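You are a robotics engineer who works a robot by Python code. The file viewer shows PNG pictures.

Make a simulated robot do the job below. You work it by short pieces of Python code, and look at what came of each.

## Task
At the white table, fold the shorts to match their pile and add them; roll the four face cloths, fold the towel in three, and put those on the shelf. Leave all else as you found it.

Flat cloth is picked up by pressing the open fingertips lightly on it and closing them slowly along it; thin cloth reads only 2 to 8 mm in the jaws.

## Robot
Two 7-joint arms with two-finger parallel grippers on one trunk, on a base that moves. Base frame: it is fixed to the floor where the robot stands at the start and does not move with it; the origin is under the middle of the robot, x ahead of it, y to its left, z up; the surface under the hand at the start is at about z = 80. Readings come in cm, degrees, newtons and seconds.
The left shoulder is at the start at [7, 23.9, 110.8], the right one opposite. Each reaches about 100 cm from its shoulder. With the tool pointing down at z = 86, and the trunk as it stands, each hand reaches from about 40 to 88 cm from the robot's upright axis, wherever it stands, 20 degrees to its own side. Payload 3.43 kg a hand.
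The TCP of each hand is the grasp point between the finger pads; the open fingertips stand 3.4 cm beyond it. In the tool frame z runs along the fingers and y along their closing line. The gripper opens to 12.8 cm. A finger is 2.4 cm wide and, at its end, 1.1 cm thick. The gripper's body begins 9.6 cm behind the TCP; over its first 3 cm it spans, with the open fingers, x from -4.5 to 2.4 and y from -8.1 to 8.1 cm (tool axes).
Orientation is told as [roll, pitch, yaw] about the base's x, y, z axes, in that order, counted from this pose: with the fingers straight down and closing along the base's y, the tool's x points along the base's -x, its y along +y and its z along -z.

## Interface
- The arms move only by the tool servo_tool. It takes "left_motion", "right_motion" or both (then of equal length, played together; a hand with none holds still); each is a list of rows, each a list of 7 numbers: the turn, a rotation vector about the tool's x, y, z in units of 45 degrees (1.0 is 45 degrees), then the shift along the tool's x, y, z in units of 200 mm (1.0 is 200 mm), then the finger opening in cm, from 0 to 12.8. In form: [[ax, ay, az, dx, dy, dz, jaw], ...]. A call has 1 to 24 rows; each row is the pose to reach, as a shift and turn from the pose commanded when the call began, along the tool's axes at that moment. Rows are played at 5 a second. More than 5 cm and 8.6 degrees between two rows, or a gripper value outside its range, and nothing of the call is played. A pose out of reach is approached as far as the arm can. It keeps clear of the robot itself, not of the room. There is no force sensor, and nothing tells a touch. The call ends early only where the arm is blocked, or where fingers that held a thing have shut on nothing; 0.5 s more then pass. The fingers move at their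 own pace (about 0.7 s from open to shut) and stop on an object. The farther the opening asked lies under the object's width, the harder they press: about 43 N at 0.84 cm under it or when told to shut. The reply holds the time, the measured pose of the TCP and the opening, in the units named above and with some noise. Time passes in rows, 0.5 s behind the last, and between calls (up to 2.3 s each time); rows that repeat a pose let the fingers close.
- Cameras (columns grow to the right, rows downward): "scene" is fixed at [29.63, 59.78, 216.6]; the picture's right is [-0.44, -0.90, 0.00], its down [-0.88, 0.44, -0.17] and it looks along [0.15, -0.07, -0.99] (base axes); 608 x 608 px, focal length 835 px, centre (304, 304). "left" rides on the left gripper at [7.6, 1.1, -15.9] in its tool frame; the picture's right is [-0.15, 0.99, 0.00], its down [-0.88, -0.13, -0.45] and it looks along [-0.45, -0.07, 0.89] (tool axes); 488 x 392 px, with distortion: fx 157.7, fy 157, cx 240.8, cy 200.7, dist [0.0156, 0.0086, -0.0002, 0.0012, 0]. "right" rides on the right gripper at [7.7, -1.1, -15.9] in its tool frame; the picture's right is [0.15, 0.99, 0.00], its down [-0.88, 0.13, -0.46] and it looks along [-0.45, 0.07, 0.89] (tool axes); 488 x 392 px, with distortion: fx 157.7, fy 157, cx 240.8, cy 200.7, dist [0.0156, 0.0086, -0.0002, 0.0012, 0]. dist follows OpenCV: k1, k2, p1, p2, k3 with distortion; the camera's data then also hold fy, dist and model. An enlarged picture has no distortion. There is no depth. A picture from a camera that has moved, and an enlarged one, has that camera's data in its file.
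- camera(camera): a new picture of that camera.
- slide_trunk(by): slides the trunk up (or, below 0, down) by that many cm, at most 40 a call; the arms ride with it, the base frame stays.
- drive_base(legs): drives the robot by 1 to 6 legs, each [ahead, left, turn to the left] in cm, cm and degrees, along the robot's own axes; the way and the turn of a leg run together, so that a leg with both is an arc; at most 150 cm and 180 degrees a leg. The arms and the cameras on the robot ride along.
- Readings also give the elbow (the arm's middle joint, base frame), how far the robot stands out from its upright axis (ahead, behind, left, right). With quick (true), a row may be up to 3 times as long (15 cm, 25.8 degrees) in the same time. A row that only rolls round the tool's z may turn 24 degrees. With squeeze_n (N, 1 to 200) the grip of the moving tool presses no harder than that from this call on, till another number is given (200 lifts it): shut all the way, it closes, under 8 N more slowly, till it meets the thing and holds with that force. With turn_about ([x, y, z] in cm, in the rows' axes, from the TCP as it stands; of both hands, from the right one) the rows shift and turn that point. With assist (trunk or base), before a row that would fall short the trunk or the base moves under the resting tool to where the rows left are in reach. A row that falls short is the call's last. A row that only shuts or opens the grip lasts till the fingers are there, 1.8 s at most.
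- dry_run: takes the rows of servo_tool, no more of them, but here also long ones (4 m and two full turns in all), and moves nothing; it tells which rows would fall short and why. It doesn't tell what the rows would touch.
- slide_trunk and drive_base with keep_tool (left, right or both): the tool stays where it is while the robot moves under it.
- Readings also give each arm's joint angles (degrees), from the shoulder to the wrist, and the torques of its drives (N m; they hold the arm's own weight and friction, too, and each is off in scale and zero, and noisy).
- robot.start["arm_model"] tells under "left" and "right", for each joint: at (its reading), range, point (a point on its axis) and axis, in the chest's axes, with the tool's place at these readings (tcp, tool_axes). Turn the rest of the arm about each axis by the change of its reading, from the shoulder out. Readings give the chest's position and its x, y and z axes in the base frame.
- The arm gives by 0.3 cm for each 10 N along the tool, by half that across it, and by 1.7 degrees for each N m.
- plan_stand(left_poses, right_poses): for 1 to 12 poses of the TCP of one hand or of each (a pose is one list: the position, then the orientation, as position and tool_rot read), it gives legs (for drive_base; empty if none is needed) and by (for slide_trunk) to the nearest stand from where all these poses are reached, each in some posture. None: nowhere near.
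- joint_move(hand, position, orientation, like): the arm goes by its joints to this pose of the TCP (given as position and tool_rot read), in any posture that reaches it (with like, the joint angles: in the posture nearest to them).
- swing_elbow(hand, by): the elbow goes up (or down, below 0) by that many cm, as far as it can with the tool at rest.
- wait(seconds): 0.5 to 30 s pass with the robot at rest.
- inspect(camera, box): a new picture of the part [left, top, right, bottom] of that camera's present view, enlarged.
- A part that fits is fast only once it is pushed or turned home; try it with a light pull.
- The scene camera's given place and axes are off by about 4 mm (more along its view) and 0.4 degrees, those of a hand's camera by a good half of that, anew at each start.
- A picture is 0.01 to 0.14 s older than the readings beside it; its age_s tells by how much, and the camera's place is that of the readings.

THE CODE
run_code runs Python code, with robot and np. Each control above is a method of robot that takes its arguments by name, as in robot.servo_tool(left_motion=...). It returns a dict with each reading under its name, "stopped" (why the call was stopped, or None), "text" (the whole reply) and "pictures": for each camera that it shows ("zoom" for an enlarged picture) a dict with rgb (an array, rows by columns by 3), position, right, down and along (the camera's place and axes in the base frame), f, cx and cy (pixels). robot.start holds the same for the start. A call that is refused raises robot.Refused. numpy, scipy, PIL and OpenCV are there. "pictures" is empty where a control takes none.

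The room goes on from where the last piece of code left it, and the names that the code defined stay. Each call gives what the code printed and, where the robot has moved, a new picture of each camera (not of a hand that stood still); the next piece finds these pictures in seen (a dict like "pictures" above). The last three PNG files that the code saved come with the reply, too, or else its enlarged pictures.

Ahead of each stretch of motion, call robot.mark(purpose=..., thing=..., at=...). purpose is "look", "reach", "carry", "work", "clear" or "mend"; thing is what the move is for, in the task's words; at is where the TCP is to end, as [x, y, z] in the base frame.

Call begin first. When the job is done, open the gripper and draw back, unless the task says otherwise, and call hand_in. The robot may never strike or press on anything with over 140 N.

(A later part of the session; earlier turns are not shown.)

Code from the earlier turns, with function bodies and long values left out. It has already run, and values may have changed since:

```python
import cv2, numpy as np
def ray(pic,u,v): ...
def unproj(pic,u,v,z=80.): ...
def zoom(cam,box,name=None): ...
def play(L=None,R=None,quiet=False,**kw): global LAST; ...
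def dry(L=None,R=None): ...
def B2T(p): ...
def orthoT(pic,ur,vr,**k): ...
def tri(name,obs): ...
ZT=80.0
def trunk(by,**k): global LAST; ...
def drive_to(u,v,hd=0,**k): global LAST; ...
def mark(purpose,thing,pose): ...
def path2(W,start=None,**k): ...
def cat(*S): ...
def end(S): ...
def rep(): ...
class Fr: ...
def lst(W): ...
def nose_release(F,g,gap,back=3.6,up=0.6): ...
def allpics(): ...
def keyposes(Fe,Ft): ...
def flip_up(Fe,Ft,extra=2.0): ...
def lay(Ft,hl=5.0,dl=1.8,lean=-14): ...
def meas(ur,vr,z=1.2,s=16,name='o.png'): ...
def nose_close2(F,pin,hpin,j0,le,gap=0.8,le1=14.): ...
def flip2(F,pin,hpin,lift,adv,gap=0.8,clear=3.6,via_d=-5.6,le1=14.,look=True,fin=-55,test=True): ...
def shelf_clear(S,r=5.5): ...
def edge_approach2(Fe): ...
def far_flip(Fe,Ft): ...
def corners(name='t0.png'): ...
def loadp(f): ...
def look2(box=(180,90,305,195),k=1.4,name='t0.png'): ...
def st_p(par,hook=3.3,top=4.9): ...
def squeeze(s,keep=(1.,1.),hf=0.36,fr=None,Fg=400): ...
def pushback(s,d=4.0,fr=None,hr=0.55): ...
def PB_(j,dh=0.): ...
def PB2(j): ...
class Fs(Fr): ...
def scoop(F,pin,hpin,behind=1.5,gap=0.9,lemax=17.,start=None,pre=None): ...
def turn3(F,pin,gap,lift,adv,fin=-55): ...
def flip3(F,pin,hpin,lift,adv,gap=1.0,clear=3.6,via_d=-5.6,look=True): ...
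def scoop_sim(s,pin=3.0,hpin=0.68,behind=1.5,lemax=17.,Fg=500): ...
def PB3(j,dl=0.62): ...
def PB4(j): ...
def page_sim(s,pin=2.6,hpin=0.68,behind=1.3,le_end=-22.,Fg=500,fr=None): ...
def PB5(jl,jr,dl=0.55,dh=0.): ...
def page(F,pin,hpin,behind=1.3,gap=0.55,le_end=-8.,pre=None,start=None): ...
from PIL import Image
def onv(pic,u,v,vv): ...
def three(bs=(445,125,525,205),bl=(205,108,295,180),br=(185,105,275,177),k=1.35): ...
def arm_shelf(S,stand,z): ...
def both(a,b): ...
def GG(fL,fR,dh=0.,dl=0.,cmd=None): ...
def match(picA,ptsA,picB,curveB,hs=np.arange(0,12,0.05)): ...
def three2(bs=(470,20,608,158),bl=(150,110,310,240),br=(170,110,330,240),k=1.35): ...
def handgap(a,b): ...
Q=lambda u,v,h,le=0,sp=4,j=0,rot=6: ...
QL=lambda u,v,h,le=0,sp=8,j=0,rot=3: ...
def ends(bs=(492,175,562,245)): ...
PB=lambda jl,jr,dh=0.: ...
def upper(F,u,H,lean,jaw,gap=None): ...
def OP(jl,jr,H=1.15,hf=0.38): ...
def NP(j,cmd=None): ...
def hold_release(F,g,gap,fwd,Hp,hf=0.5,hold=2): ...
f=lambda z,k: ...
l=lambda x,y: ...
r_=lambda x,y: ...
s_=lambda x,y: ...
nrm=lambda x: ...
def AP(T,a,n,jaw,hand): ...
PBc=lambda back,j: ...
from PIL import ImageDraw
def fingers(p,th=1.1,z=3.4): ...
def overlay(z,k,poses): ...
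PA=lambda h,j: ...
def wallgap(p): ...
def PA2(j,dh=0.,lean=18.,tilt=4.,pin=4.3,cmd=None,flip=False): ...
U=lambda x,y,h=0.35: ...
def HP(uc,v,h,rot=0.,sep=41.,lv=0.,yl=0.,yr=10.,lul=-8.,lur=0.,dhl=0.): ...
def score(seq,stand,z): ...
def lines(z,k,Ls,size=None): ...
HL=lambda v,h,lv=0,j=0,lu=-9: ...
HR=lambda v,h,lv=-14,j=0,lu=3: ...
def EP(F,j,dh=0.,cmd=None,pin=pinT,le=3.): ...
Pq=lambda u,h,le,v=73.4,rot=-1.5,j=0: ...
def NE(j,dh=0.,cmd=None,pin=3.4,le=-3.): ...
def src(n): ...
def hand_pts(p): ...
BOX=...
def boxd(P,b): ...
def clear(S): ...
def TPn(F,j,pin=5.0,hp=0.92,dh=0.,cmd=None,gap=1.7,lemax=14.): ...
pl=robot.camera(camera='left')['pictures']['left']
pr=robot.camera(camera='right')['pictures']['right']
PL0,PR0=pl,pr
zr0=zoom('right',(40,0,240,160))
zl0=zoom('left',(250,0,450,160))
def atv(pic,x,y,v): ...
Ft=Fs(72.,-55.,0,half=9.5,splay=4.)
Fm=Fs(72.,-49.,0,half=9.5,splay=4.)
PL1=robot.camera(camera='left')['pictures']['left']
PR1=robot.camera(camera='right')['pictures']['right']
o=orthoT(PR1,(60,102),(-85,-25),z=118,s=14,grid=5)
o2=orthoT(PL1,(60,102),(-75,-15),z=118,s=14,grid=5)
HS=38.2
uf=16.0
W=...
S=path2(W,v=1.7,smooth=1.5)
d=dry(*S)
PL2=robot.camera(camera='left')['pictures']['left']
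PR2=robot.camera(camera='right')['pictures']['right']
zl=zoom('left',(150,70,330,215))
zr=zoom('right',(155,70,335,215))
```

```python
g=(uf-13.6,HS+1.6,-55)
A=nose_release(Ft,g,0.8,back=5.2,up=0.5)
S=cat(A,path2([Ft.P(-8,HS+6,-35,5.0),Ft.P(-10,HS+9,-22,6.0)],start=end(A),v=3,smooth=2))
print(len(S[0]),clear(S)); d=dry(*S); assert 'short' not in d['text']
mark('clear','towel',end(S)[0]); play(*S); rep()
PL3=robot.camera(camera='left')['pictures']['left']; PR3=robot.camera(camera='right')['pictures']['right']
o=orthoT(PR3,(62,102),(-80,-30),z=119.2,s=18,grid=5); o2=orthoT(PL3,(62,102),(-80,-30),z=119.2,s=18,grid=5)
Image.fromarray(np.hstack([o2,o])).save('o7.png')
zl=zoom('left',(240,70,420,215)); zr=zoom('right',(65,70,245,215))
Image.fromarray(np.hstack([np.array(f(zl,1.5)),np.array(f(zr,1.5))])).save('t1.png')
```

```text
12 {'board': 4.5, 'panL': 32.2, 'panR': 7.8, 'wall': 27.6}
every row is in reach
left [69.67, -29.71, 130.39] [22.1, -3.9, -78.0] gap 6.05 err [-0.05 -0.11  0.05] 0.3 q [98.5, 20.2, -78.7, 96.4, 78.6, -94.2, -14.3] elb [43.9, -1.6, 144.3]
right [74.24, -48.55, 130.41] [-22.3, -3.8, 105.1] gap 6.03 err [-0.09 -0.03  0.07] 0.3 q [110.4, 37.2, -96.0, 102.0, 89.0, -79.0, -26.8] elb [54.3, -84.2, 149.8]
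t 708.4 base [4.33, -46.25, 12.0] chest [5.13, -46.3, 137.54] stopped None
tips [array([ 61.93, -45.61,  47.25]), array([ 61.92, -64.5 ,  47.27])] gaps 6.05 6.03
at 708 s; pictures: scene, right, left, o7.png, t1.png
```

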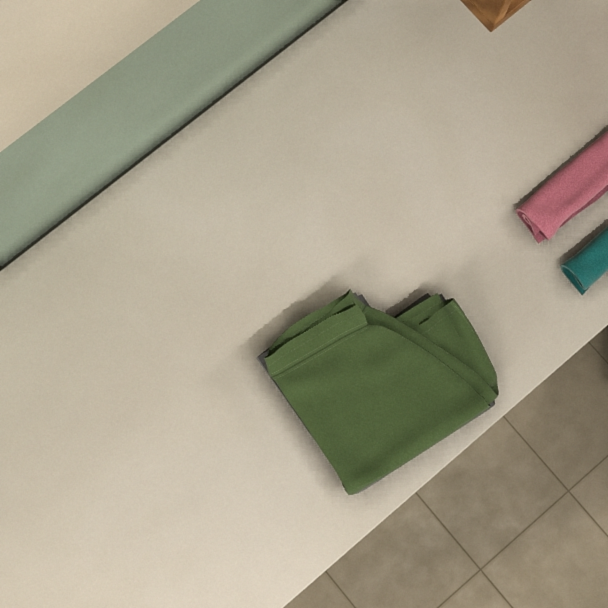

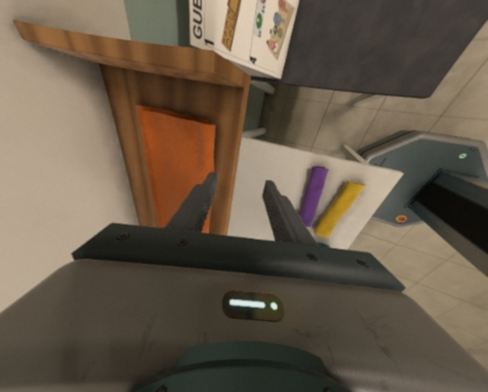

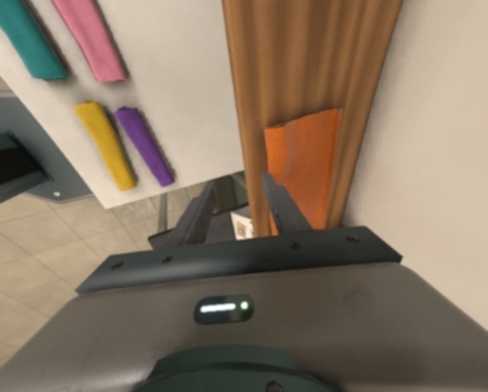

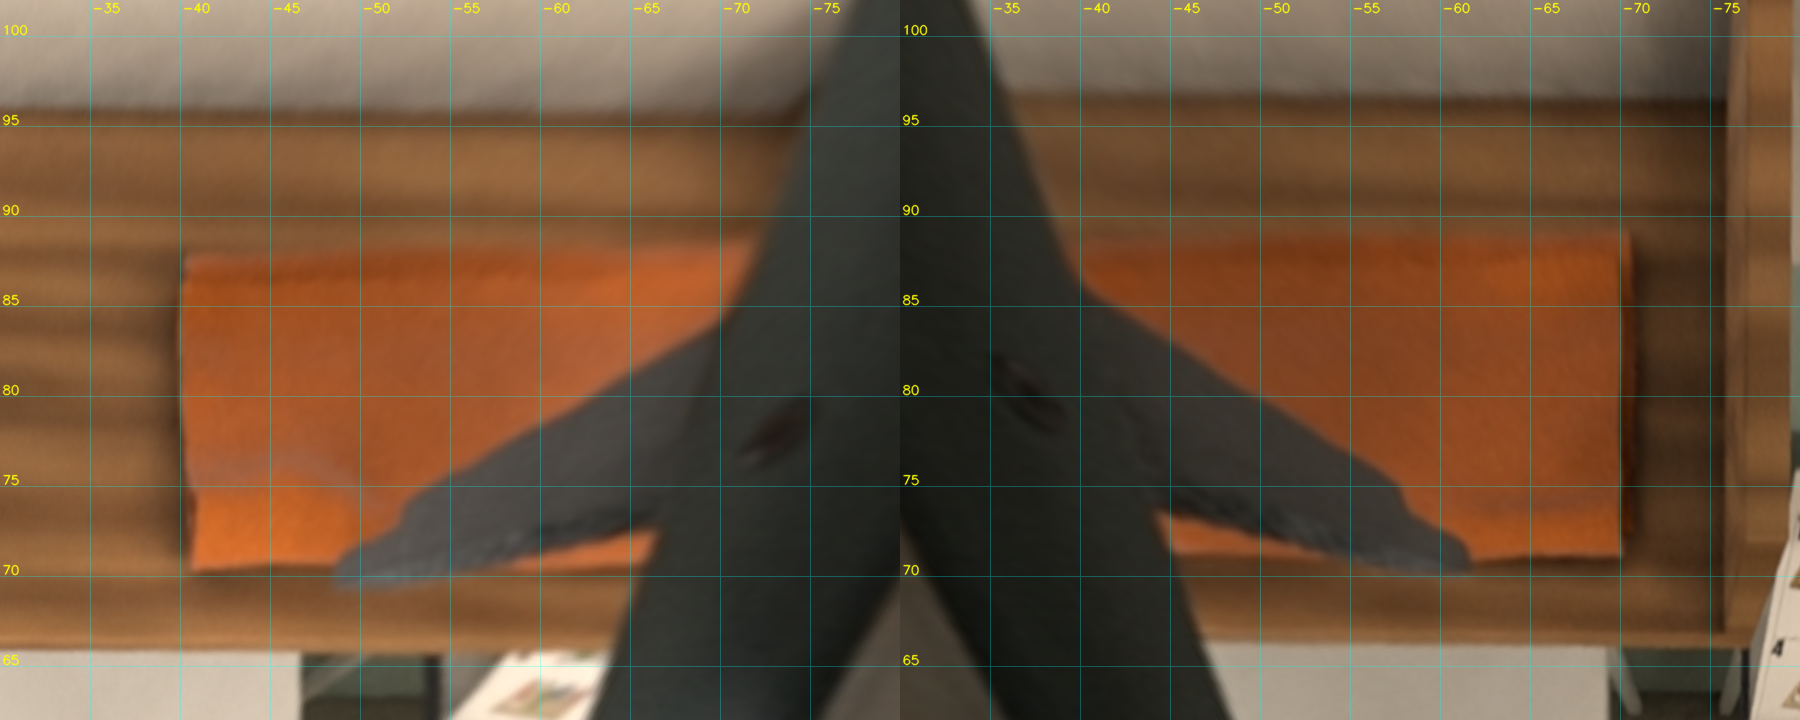

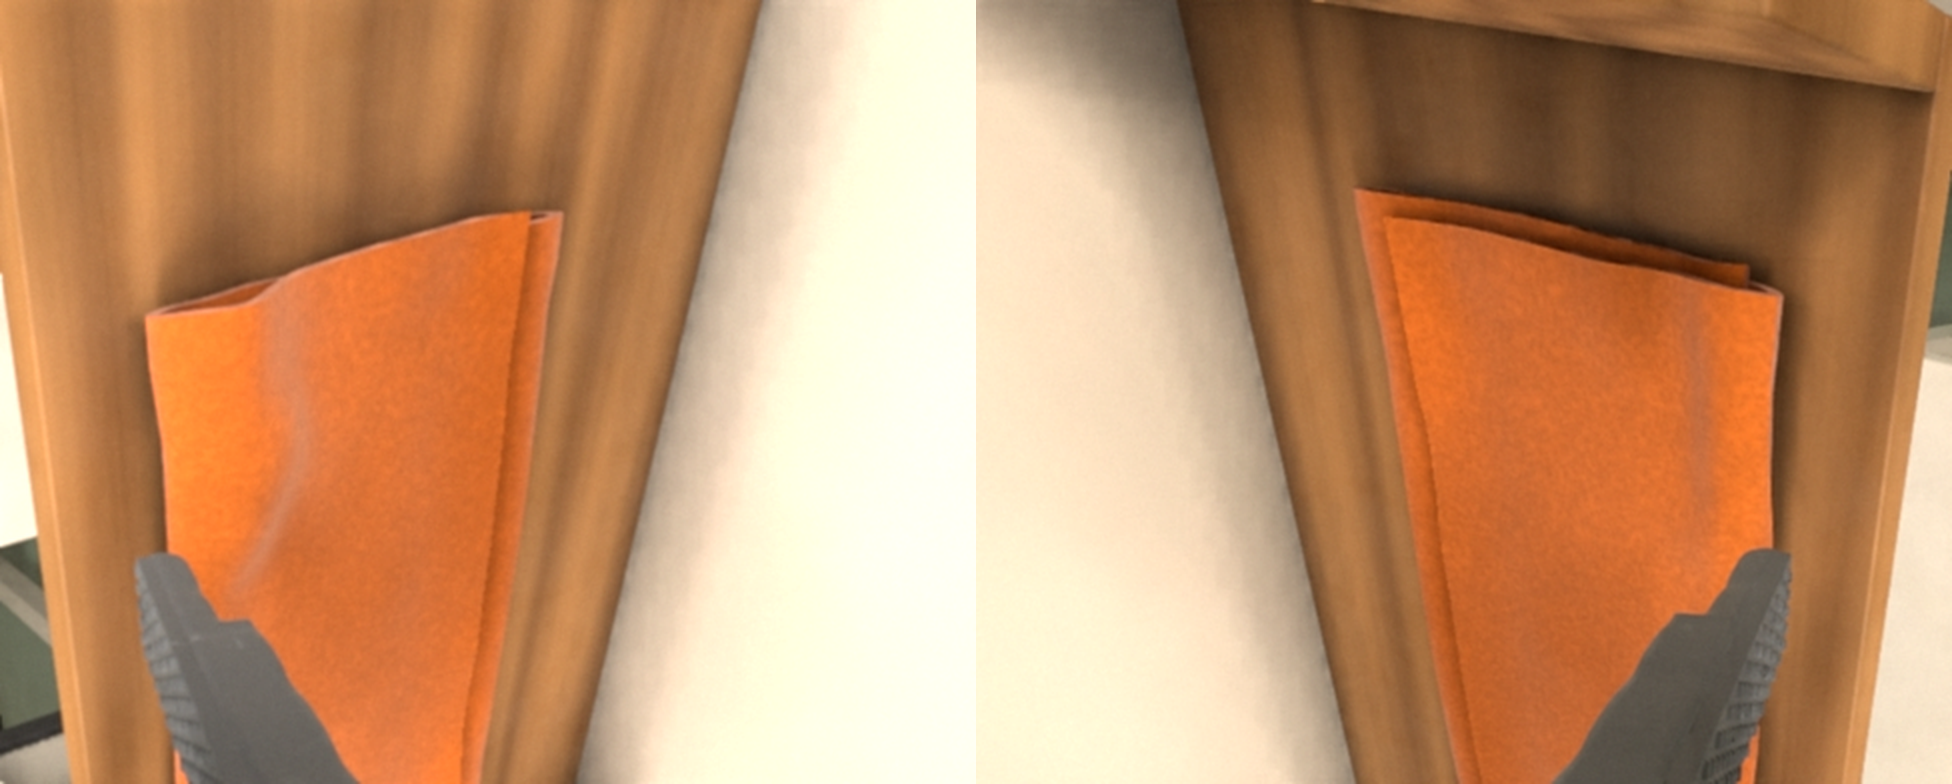

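```python
tri('panel wall top inner',[(PR1,237,86),(PR2,136,66),(PR3,21,37)]) if False else None
def crop(p,box,s=5,k=1.4):
    im=Image.fromarray(np.clip(p['rgb']*k,0,255).astype(np.uint8)).crop(box); return im.resize((im.size[0]*s,im.size[1]*s),Image.LANCZOS)
Wd=Image.new('RGB',(1500,1500)); Wd.paste(crop(PR1,(188,40,488,140)),(0,0)); Wd.paste(crop(PR2,(100,0,400,100)),(0,500)); Wd.paste(crop(PR3,(0,0,300,100)),(0,1000)); Wd.save('t3.png')
# back edge as a line in (u,h) for each picture
def edge_line(p,rows,x0,x1):
    out=[]
    im=p['rgb'].astype(float); s=im[...,2]/(im[...,0]+1e-3)
    for y in rows:
        xa,xb=x0(y),x1(y); seg_=im[y-1:y+2,xa:xb,2].mean(0); g=np.abs(np.diff(seg_)); i=g.argmax(); w=g[max(i-2,0):i+3]; xs=np.arange(max(i-2,0),max(i-2,0)+len(w))
        x=xa+(w*xs).sum()/w.sum()+0.5+0.5
        a=B2T(unproj(p,x,y+0.5,118.)); b=B2T(unproj(p,x,y+0.5,119.)); out.append((a[0],b[0]-a[0],a[1]))
    return np.round(np.array(out),2)
print(edge_line(PL2,(20,60,100),lambda y:280,lambda y:305).tolist())
print(edge_line(PR2,(95,105,115),lambda y:180,lambda y:198).tolist())
print(edge_line(PL1,(20,60,100),lambda y:190,lambda y:228).tolist())
print(edge_line(PL0,(20,60,100),lambda y:380,lambda y:440).tolist())
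print(edge_line(PR0,(20,60,100),lambda y:50,lambda y:105).tolist())
print(edge_line(PL3,(20,60,100),lambda y:360,lambda y:410).tolist())
print(edge_line(PR3,(80,100,120),lambda y:95,lambda y:125).tolist())
```

```text
[[97.84, -2.8, -26.24], [97.96, -2.81, -31.16], [97.96, -2.81, -37.41]]
[[98.59, -2.87, -73.65], [98.55, -2.87, -71.87], [98.54, -2.86, -69.99]]
[[98.02, -0.71, -24.46], [97.96, -0.71, -29.15], [97.96, -0.71, -35.1]]
[[98.17, -1.66, -21.02], [98.17, -1.66, -26.48], [98.13, -1.66, -33.49]]
[[98.39, -1.66, -73.29], [98.42, -1.66, -67.83], [98.5, -1.67, -60.8]]
[[98.11, -1.56, -29.11], [98.13, -1.56, -34.08], [98.13, -1.56, -40.46]]
[[98.38, -1.56, -73.34], [98.38, -1.56, -69.92], [98.38, -1.56, -66.05]]
at 708 s; pictures: t3.png
```

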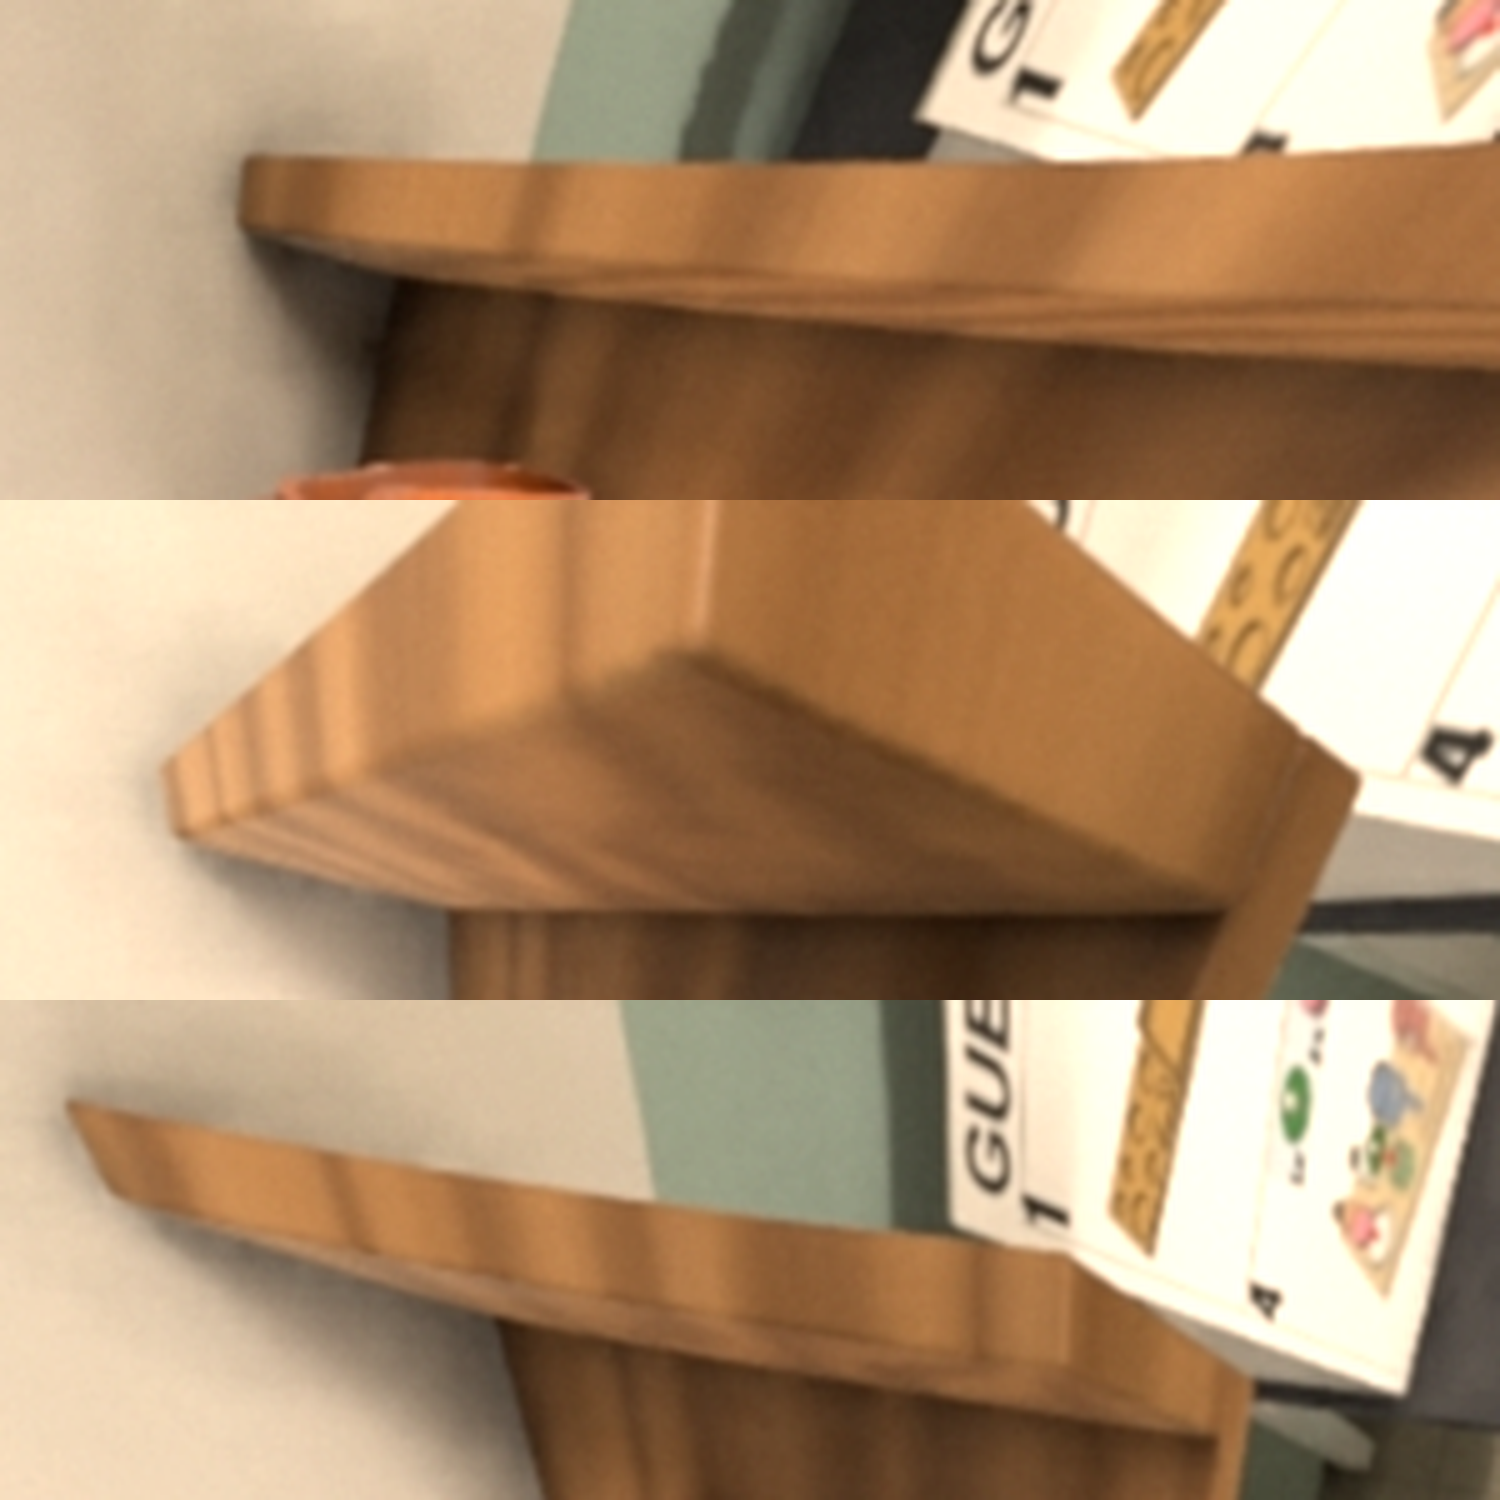

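```python
HS=38.03
tri('front top',[(PR2,240,29.6),(PR3,213.2,72.4)])
tri('wall top',[(PR1,236,86),(PR2,135.6,67),(PR3,22.6,38.4)])
a=zoom('scene',(440,0,540,60)); b=zoom('scene',(500,110,608,300))
print(np.round(B2T(unproj(robot.camera(camera='scene')['pictures']['scene'],492,30,127)),1))
zl=zoom('left',(10,20,190,200))
Wd=Image.new('RGB',(608*2+976,784)); Wd.paste(Image.fromarray(a['rgb']),(0,0)); Wd.paste(Image.fromarray(b['rgb']),(608,0)); Wd.paste(f(zl,1.4),(1216,0)); Wd.save('t4.png')
```

```text
front top [ 67.14 -75.96 126.94] [0. 0.]
wall top [ 97.92 -76.05 127.06] [0.13 0.07 0.13]
[ 65.2   4.3 127. ]
at 708 s; pictures: none, as the robot has not moved
```

```python
Wd.save('sh1.png'); print(a['rgb'].shape)
```

```text
(608, 608, 3)
at 708 s; pictures: none, as the robot has not moved
```

```python
import os; print(os.getcwd(), Wd.size); Wd.resize((1644,588)).save('sh2.png')
```

```text
/workdir/runs/start0 (2192, 784)
at 708 s; pictures: sh2.png
```

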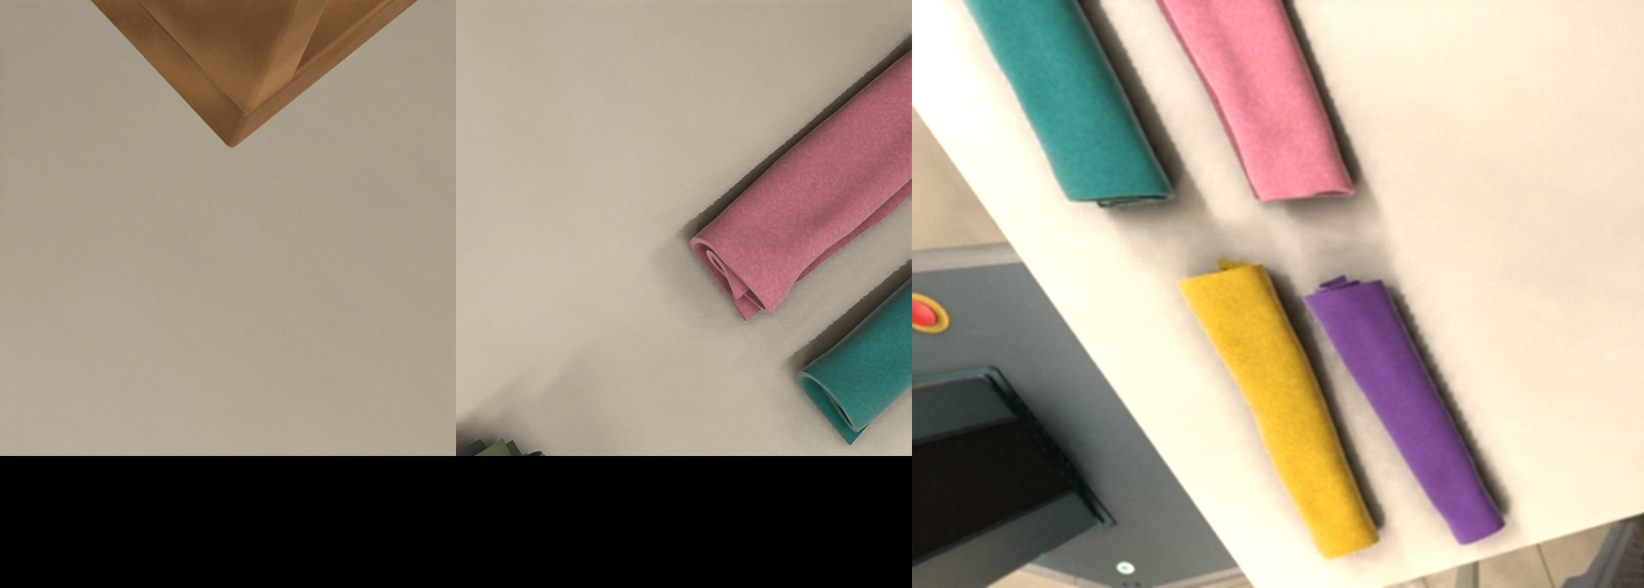

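```python
BOX['panL']=((67,98.1),(-3.6,-1.4),(36,47.1)); BOX['panR']=((67,98.1),(-78,-75.9),(36,47.1)); BOX['wall']=((98.1,120),(-200,200),(-80,200)); BOX['board']=((67,98.1),(-78,-1.4),(36,38.05))
VR=-23.5
def rollseq(u,v,rot,up):
    Fa=Fs(u,v,rot,6.7,6.); Fb=Fs(up,VR,0,6.7,6.); Fm=Fs(52,(v+VR)/2,rot/2,6.7,6.)
    return [Fa.P(0,8,0,8),Fa.P(0,0.3,0,8),Fa.P(2,10,-8,3),Fm.P(0,28,-25,3),Fb.P(58-up,46,-38,3),Fb.P(-6,44,-52,3),Fb.P(0,40.6,-55,3)]
RS={'pink':(46.2,-14,0,95.5),'yellow':(37,-43,-4,90),'purple':(47.4,-45.5,7,85),'teal':(35.3,-13,0,80)}
for st in ((-4,-22,0),(-6,-26,0),(-7,-28,-2),(-8,-30,0),(-6,-30,0)):
    for z in (122,128):
        print(st,z,[(k,)+score(rollseq(*v),st,z) for k,v in RS.items()])
print(clear(lst(rollseq(*RS['pink']))),clear(lst(rollseq(*RS['teal']))))
```

```text
(-4, -22, 0) 122 [('pink', 0.0, 17, ('l', 3, 4)), ('yellow', 0.0, 3, ('r', 2, 4)), ('purple', 0.0, 16, ('r', 3, 4)), ('teal', 0.0, 1, ('l', 2, 4))]
(-4, -22, 0) 128 [('pink', 0.0, 15, ('l', 3, 4)), ('yellow', 0.0, 6, ('r', 2, 4)), ('purple', 0.0, 14, ('r', 3, 4)), ('teal', 0.0, 4, ('l', 2, 4))]
(-6, -26, 0) 122 [('pink', 0.0, 19, ('l', 3, 4)), ('yellow', 0.0, 6, ('r', 2, 4)), ('purple', 0.0, 20, ('r', 3, 4)), ('teal', 0.0, 4, ('l', 2, 4))]
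(-6, -26, 0) 128 [('pink', 0.0, 17, ('l', 3, 4)), ('yellow', 0.0, 8, ('r', 2, 4)), ('purple', 0.0, 18, ('r', 3, 4)), ('teal', 0.0, 7, ('l', 2, 4))]
(-7, -28, -2) 122 [('pink', 2.7, 1, ('r', 6, 4)), ('yellow', 0.0, 9, ('r', 2, 4)), ('purple', 0.0, 24, ('r', 3, 4)), ('teal', 0.0, 4, ('l', 2, 4))]
(-7, -28, -2) 128 [('pink', 1.2, 7, ('r', 6, 4)), ('yellow', 0.0, 11, ('r', 2, 4)), ('purple', 0.0, 22, ('r', 3, 4)), ('teal', 0.0, 7, ('l', 2, 4))]
(-8, -30, 0) 122 [('pink', 3.3, 16, ('l', 6, 4)), ('yellow', 0.0, 9, ('r', 2, 4)), ('purple', 0.0, 25, ('r', 3, 4)), ('teal', 0.0, 8, ('l', 2, 4))]
(-8, -30, 0) 128 [('pink', 2.3, 3, ('r', 6, 4)), ('yellow', 0.0, 12, ('r', 2, 4)), ('purple', 0.0, 23, ('r', 3, 4)), ('teal', 0.0, 10, ('l', 2, 4))]
(-6, -30, 0) 122 [('pink', 0.8, 1, ('r', 6, 4)), ('yellow', 0.0, 6, ('r', 2, 4)), ('purple', 0.0, 21, ('r', 3, 4)), ('teal', 0.0, 4, ('l', 2, 4))]
(-6, -30, 0) 128 [('pink', 0.0, 16, ('l', 3, 4)), ('yellow', 0.0, 8, ('r', 2, 4)), ('purple', 0.0, 19, ('r', 3, 4)), ('teal', 0.0, 7, ('l', 2, 4))]
{'board': 3.2, 'panL': 2.0, 'panR': 34.0, 'wall': 7.0} {'board': 3.8, 'panL': 3.9, 'panR': 34.4, 'wall': 22.5}
at 708 s; pictures: none, as the robot has not moved
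```

```python
HF,SP=6.8,5.
VR=-24.2
Fa=Fs(45.1,-36.4,-1.7,HF,SP)
S=path2([Fs(53,-51,0,8.5,4.5).P(0,41,-16,7.),Fa.P(0,18,-3,8.6)],v=4,smooth=5)
print(len(S[0]),clear(S),handgap(*end(S))); d=dry(*S); assert 'short' not in d['text']
mark('reach','pink face cloth',Fs(46.2,-14,0,HF,SP).P(0,8.5,0,8.6)[0]); play(*S,quiet=True)
drive_to(-5.3,-25,0); trunk(-9.5); rep()
meas((28,58),(-34,6),z=1.2,s=20,name='o8.png')
a=zoom('left',(195,105,295,185)); b=zoom('right',(190,105,290,185))
Image.fromarray(np.hstack([np.array(f(a,1.3)),np.array(f(b,1.3))])).save('t1.png')
```

```text
11 {'board': 12.7, 'panL': 24.0, 'panR': 14.5, 'wall': 35.5} 6.9
every row is in reach
left [46.31, 4.51, 101.35] [3.0, -5.3, -76.3] gap 8.69 err [0. 0. 0.] 0.0 q [72.4, 45.2, -88.7, 120.5, 71.8, -80.9, -14.0] elb [25.6, 34.1, 128.0]
right [49.76, -9.22, 101.41] [-2.9, -4.8, 104.0] gap 8.67 err [0. 0. 0.] 0.0 q [86.0, 13.1, -105.2, 106.7, 77.7, -71.2, 6.0] elb [56.1, -43.6, 133.9]
t 714.8 base [0.95, -25.47, 13.8] chest [1.46, -25.04, 137.67] stopped None
baseT [ -5.1 -25.    0.1]
left [46.32, 4.39, 91.95] [3.0, -5.2, -76.4] gap 8.69 err [0. 0. 0.] 0.0 q [72.6, 45.3, -88.6, 120.6, 71.9, -81.0, -14.1] elb [25.6, 34.1, 118.5]
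right [49.74, -9.36, 92.0] [-2.9, -4.9, 104.0] gap 8.67 err [0. 0. 0.] 0.0 q [86.2, 13.1, -105.2, 106.8, 77.8, -71.2, 6.0] elb [56.1, -43.6, 124.4]
t 716.6 base [0.95, -25.48, 13.8] chest [1.43, -25.24, 128.08] stopped None
tips [array([46.22, -7.01,  8.57]), array([ 46.28, -20.58,   8.62])] gaps 8.69 8.67
at 717 s; pictures: scene, right, left, o8.png, t1.png
```

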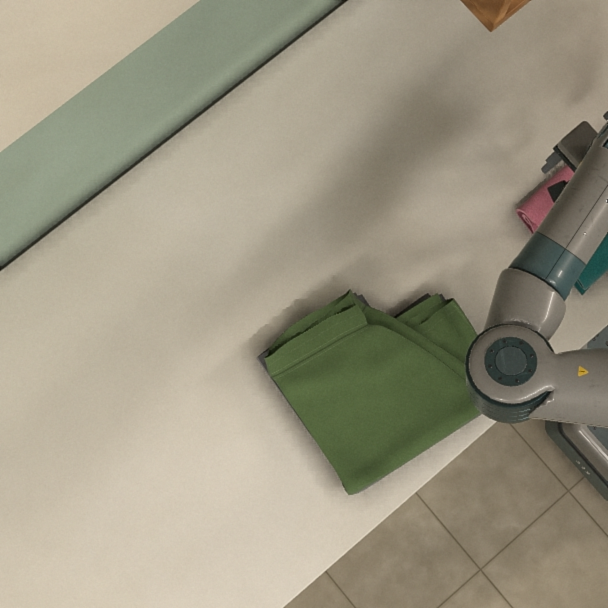

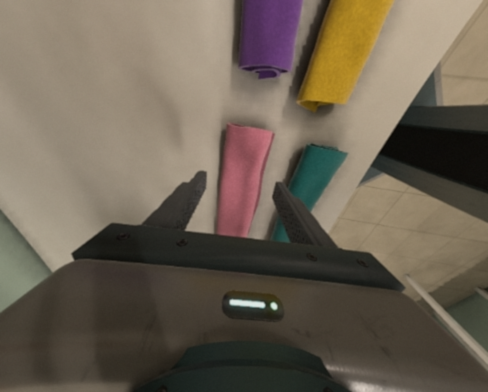

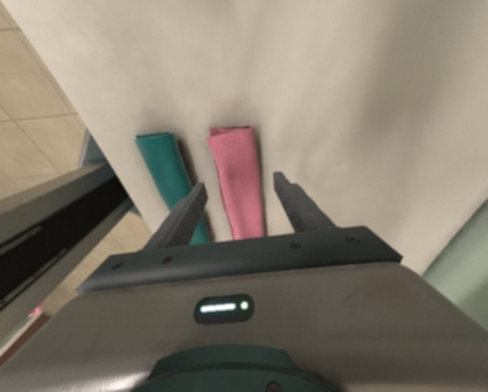

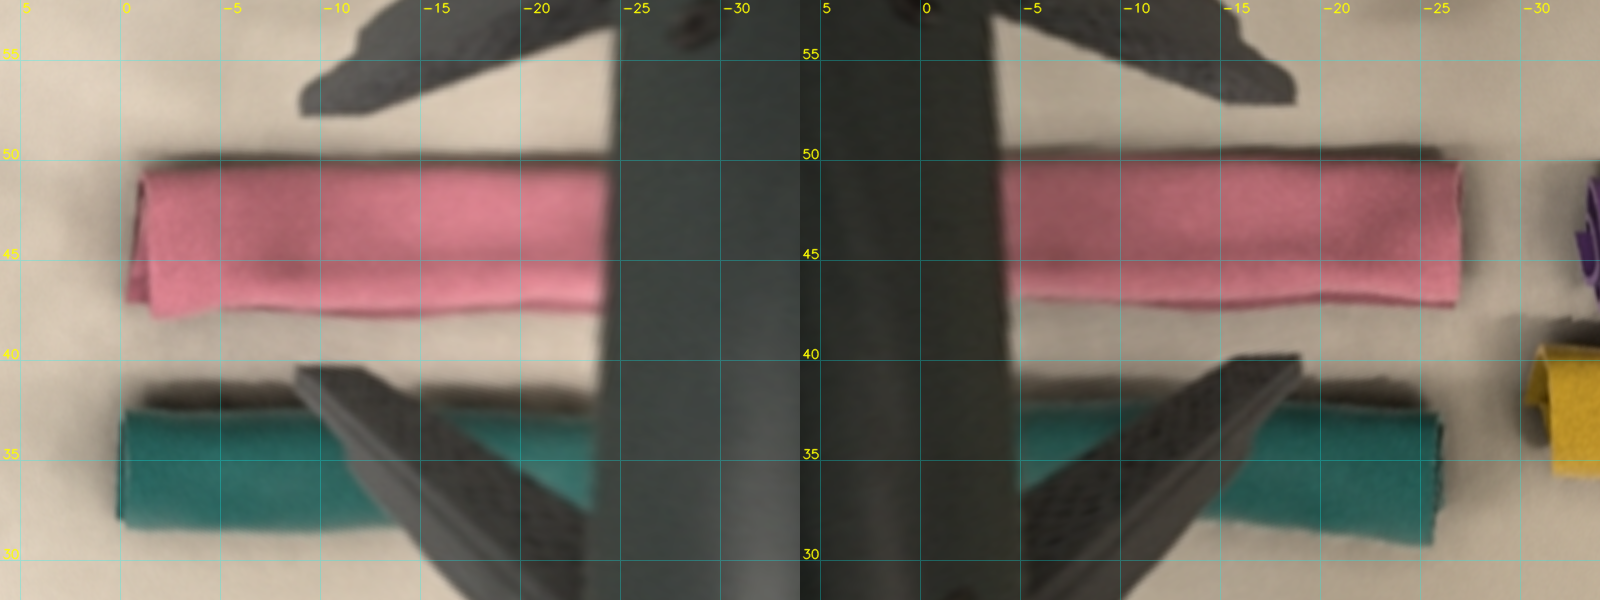

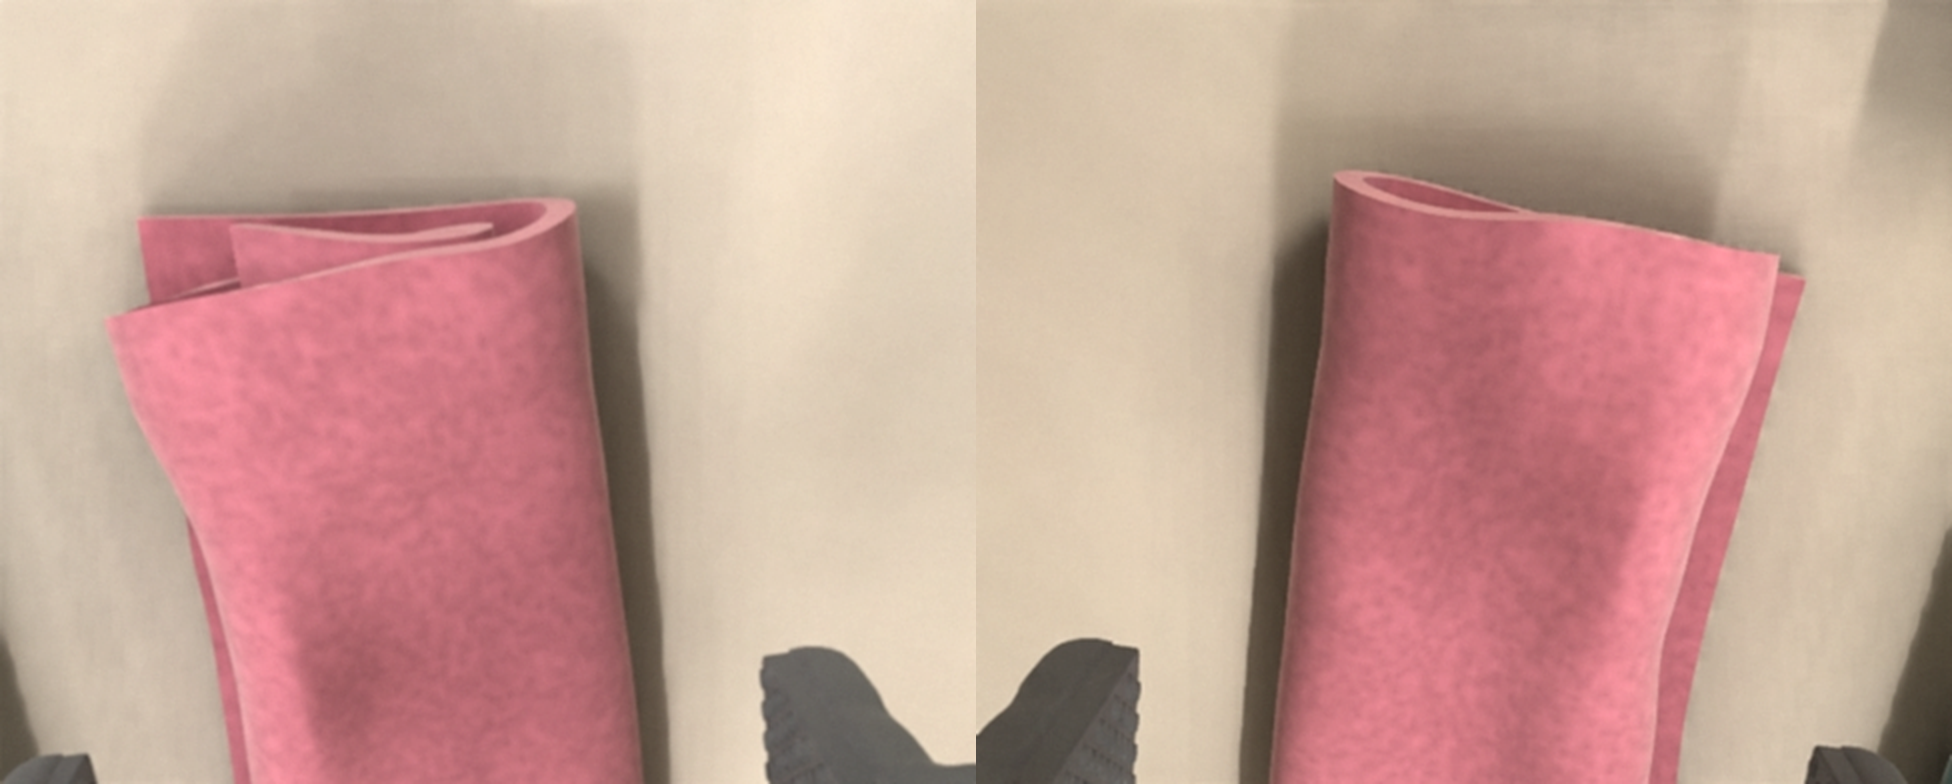

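```python
import time
a=zoom('right',(228,35,298,91)); b=zoom('right',(288,65,358,121)); c=zoom('left',(122,112,192,168)); d_=zoom('right',(290,125,360,181))
Image.fromarray(np.vstack([np.hstack([np.array(f(a,1.8)),np.array(f(b,1.4))]),np.hstack([np.array(f(c,1.8)),np.array(f(d_,1.8))])])).resize((1600,1286)).save('t5.png')
```

```text
at 717 s; pictures: t5.png
```

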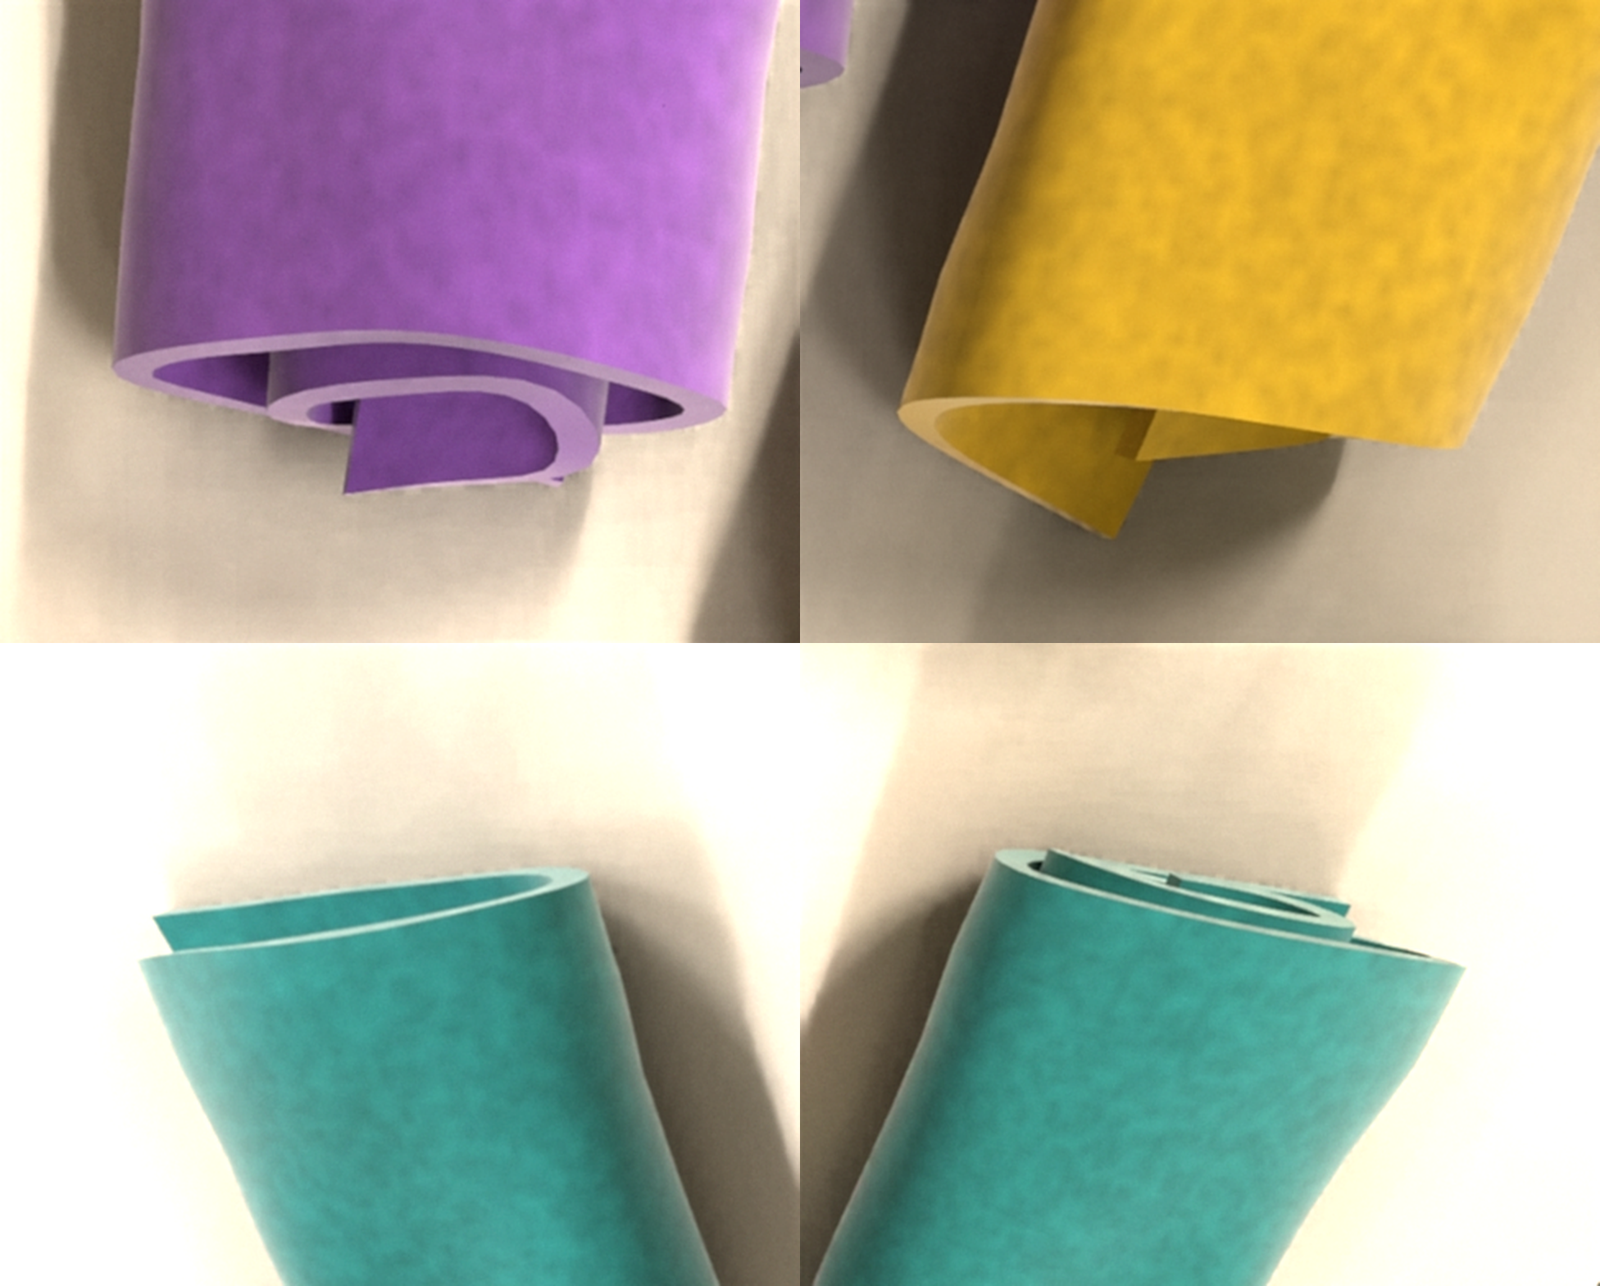

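```python
import shutil,importlib.util
print([ (x,shutil.which(x)) for x in ('gcc','cc','clang','g++')], importlib.util.find_spec('numba') is not None, os.cpu_count())
t=time.time(); A_=np.random.rand(64,13,12,2)
for _ in range(1000): B_=(A_*A_).sum(-1)
print(time.time()-t)
```

```text
[('gcc', None), ('cc', None), ('clang', None), ('g++', None)] False 2
0.15329575538635254
at 717 s; pictures: none, as the robot has not moved
```

```python
class Sim2:
    def __init__(s,X0,c,quad,mu_t=0.4,mu_c=0.8,mu_p=1.1,L=26.,wall=None):
        s.x=np.array(X0,complex); s.B,s.N=s.x.shape; N=s.N; s.l=L/(N-1); s.v=np.zeros_like(s.x)
        col=lambda a:np.broadcast_to(np.asarray(a,float).reshape(-1,1),(s.B,1))
        s.c,s.quad,s.mt,s.mc,s.mp=map(col,(c,quad,mu_t,mu_c,mu_p))
        s.m=np.ones(N); s.m[[0,-1]]=0.5
        I,J=np.array([(i,j) for i in range(N) for j in range(N-1) if j not in (i-1,i)]).T; s.I,s.J=I,J
        P=len(I); s.MI=np.zeros((P,N)); s.MI[np.arange(P),I]=1; s.MA=np.zeros((P,N)); s.MA[np.arange(P),J]=1; s.MB=np.zeros((P,N)); s.MB[np.arange(P),J+1]=1
        t=np.linspace(0,N-1,(N-1)*4+1); s.W=np.maximum(0,1-np.abs(t[:,None]-np.arange(N)[None]))
        s.tc=np.zeros((s.B,P)); s.tt=np.zeros((s.B,N)); s.tw=np.zeros((s.B,N)); s.tf=np.zeros((2,s.B,len(t))); s.wall=wall; s.r=0.19; s.dt=4e-4
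    def fr(s,st,vt,fn,mu,k):
        st+=vt*s.dt; lim=mu*fn/k; np.clip(st,-lim,lim,out=st); return -k*st
    def step(s,H=None,Hv=None):
        x,v=s.x,s.v; g=981.; k=2.0e5; F=-1j*g*s.m-s.m*v*12.
        e=np.diff(x); le=np.abs(e); u=e/le; dv=np.diff(v)
        fs=(1.2e6*(le-s.l)+150*(dv*u.conj()).real)*u; F[:,:-1]+=fs; F[:,1:]-=fs
        th=np.angle(u[:,1:]*u[:,:-1].conj()); kb=g*s.c**3/s.l**2
        M=kb*(s.quad*np.sin(th)+(1-s.quad)*th)
        fa=-M*1j*u[:,:-1]/le[:,:-1]; fb=-M*1j*u[:,1:]/le[:,1:]
        F[:,:-2]+=fa; F[:,2:]+=fb; F[:,1:-1]-=fa+fb
        p=x[:,s.I]; a=x[:,s.J]; ee=e[:,s.J]; t=np.clip(((p-a)/ee).real,0,1); d=p-a-t*ee; dd=np.abs(d)+1e-9; pen=2*s.r-dd
        n=d/dd; vr=(v[:,s.I]-v[:,s.J]-t*dv[:,s.J])*n.conj(); fn=np.maximum(k*pen-60*vr.real,0)*(pen>0)
        f_=(fn+1j*s.fr(s.tc,vr.imag,fn,s.mc,k*0.5))*n; F+=f_@s.MI-(f_*(1-t))@s.MA-(f_*t)@s.MB
        pen=s.r-x.imag; fn=np.maximum(2*k*pen-150*v.imag,0)*(pen>0); F+=1j*fn+s.fr(s.tt,v.real,fn,s.mt,k)
        if s.wall is not None:
            pen=x.real+s.r-s.wall; fn=np.maximum(2*k*pen+150*v.real,0)*(pen>0); F+=-fn+1j*s.fr(s.tw,v.imag,fn,s.mt,k)
        if H is not None:
            q=x@s.W.T; qv=v@s.W.T
            for i in (0,1):
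                o,nn=H[i]; ov,om=Hv[i]; z=(q-o)*nn.conj(); cx=(-0.55,0.55)[i]
                cp=np.clip(z.real,cx-0.4,cx+0.4)+1j*np.clip(z.imag,0.15,9); d=z-cp; dd=np.abs(d)+1e-9; pen=0.15+s.r-dd; n=d/dd*nn
                vr=(qv-ov-1j*om*(q-o))*n.conj(); fn=np.maximum(k*0.7*pen-40*vr.real,0)*(pen>0)
                F+=((fn+1j*s.fr(s.tf[i],vr.imag,fn,s.mp,k*0.5))*n)@s.W
        s.v=v+F/s.m*s.dt; s.x=x+s.v*s.dt
    def hand(s,K):
        K=np.broadcast_to(K,(s.B,4)); o=(K[:,0]+1j*K[:,1])[:,None]; nn=np.exp(-1j*np.radians(K[:,2]))[:,None]; return [(o,nn),(o+nn*K[:,3:4],nn)]
    def run(s,keys=None,T=0.4):
        """keys: list of (front pad x,y,lean,gap), T per segment"""
        if keys is None:
            for _ in range(int(T/s.dt)): s.step()
            s.K=None; return s
        keys=[np.array(k_,float) for k_ in keys]
        for a,b in zip(keys[:-1],keys[1:]):
            n=int(T/s.dt); H0,H1=s.hand(a),s.hand(b)
            Hv=[((H1[i][0]-H0[i][0])/T,np.angle(H1[i][1]/H0[i][1])/T) for i in (0,1)]
            for j in range(n):
                if j%4==0: H=s.hand(a+(b-a)*(j+2)/n)
                s.step(H,Hv)
        s.K=np.broadcast_to(keys[-1],(s.B,4)); return s
    def turn(s):
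        u=np.diff(s.x); return np.degrees(np.angle(u[:,1:]/u[:,:-1]).sum(1))
    def wind(s):
        q=s.x@s.W.T; q=q-q.mean(1,keepdims=True); return np.degrees(np.angle(q[:,1:]/q[:,:-1]).sum(1))
    def snap(s): return (s.x.copy(),None if getattr(s,'K',None) is None else s.K.copy(),s.turn(),s.wind(),s.wall)
def drawS(snaps,name,sc=15,wd=13,ht=9.5,idx=None):
    B=len(snaps[0][0]); idx=list(range(B)) if idx is None else idx
    im=Image.new('RGB',(int(wd*sc)*len(snaps),int(ht*sc)*len(idx)),'white'); dr=ImageDraw.Draw(im)
    for c,(X,K,T,Wn,wall) in enumerate(snaps):
        for r,b in enumerate(idx):
            x0=X[b].real.mean(); P=lambda z:(c*int(wd*sc)+(z.real-x0+wd/2)*sc,(r+1)*int(ht*sc)-4-z.imag*sc)
            dr.line([P(x0-wd/2+0.2+0j),P(x0+wd/2-0.2+0j)],fill='black')
            if wall is not None and abs(np.ravel(wall)[b%np.size(wall)]-x0)<wd/2: w_=np.ravel(wall)[b%np.size(wall)]; dr.line([P(w_+0j),P(w_+8j)],fill='black')
            dr.line([P(z) for z in X[b]],fill=(220,80,120),width=max(2,int(0.3*sc))); q=P(X[b][0]); dr.ellipse([q[0]-3,q[1]-3,q[0]+3,q[1]+3],fill='blue')
            if K is not None:
                o=K[b,0]+1j*K[b,1]; nn=np.exp(-1j*np.radians(K[b,2]))
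                for oo,sg in ((o,-1),(o+nn*K[b,3],1)): dr.polygon([P(oo),P(oo+sg*1.1*nn),P(oo+(sg*1.1+4j)*nn),P(oo+4j*nn)],outline='gray')
            dr.text((c*int(wd*sc)+3,r*int(ht*sc)+2),'%d/%d %.1fx%.1f'%(T[b],Wn[b],np.ptp(X[b].real)+0.38,X[b].imag.max()+0.19),fill='black')
    im.save(name)
def flat_roll(N=13):
    l=26/(N-1)
    if N==13: P=[0.19j,l+.19j,2*l+.19j,3*l-0.1+.6j,2*l+0.55+2.2j,l+0.45+1.9j,0.45+1.3j-0.0]; P=None
    # dense curve, then resampled by chord
    C=[0+.19j,6.0+.19j,6.7+1.1j,6.0+2.2j,4+2.0j,0.3+1.05j,0.1+0.8j,0.4+0.6j,4.6+0.6j,5.6+0.7j,5.9+1.15j,5.3+1.7j,3+1.3j,0.5+1.0j]
    return C
X13=np.array([0+.19j,2.167+.19j,4.33+.19j,6.45+.6j,4.95+2.16j,2.8+1.9j,0.75+1.2j,0,0,0,0,0,0])
def build(angs,N=13):
    l=26/(N-1); return np.r_[0,np.cumsum(l*np.exp(1j*np.radians(angs)))]+0.19j
Xa=build([0,0,12,130,188,205,345,360,372,500,552,555])
print(np.round(Xa,2))
```

```text
[0.  +0.19j 2.17+0.19j 4.33+0.19j 6.45+0.64j 5.06+2.3j  2.91+2.j
 0.95+1.08j 3.04+0.52j 5.21+0.52j 7.33+0.97j 5.67+2.37j 3.55+1.91j
 1.46+1.35j]
at 717 s; pictures: none, as the robot has not moved
```

```python
def resamp(C,N,k0):
    # equal chords outward from corner k0 of the dense curve
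    l=26/(N-1); D=lambda C:np.concatenate([np.linspace(a,b,200) for a,b in zip(C[:-1],C[1:])])
    def walk(C,n):
        d=D(C); o=[d[0]]; i=0
        for _ in range(n):
            while abs(d[i]-o[-1])<l and i<len(d)-1: i+=1
            o.append(o[-1]+(d[i]-o[-1])/abs(d[i]-o[-1])*l)
        return o
    n_out=int(round(14.6/l)); return np.array(walk(C[k0::-1],n_out)[::-1]+walk(C[k0:],N-1-n_out)[1:])
C0=[-3+.19j,6.1+.19j,6.8+0.9j,6.7+2.2j,5.6+3.0j,3.2+2.6j,0.0+0.75j,5.0+0.7j,5.6+1.2j,5.4+2.0j,4.6+2.1j,3+1.6j,1.3+1.15j,0+1.0j]
snaps=[]; t=time.time()
cs=[1.8,2.3,2.8,3.3]*2; qd=[1]*4+[0]*4
for N in (11,13,15,17,19):
    X=resamp(C0,N,6); s_=Sim2(np.tile(X,(8,1)),cs,qd)
    if N in (13,15): snaps.append(s_.snap())
    s_.run(T=1.0); snaps.append(s_.snap())
print(time.time()-t); drawS(snaps,'sim1.png',sc=20,ht=5.5)
```

```text
2.444140672683716
at 717 s; pictures: sim1.png
```

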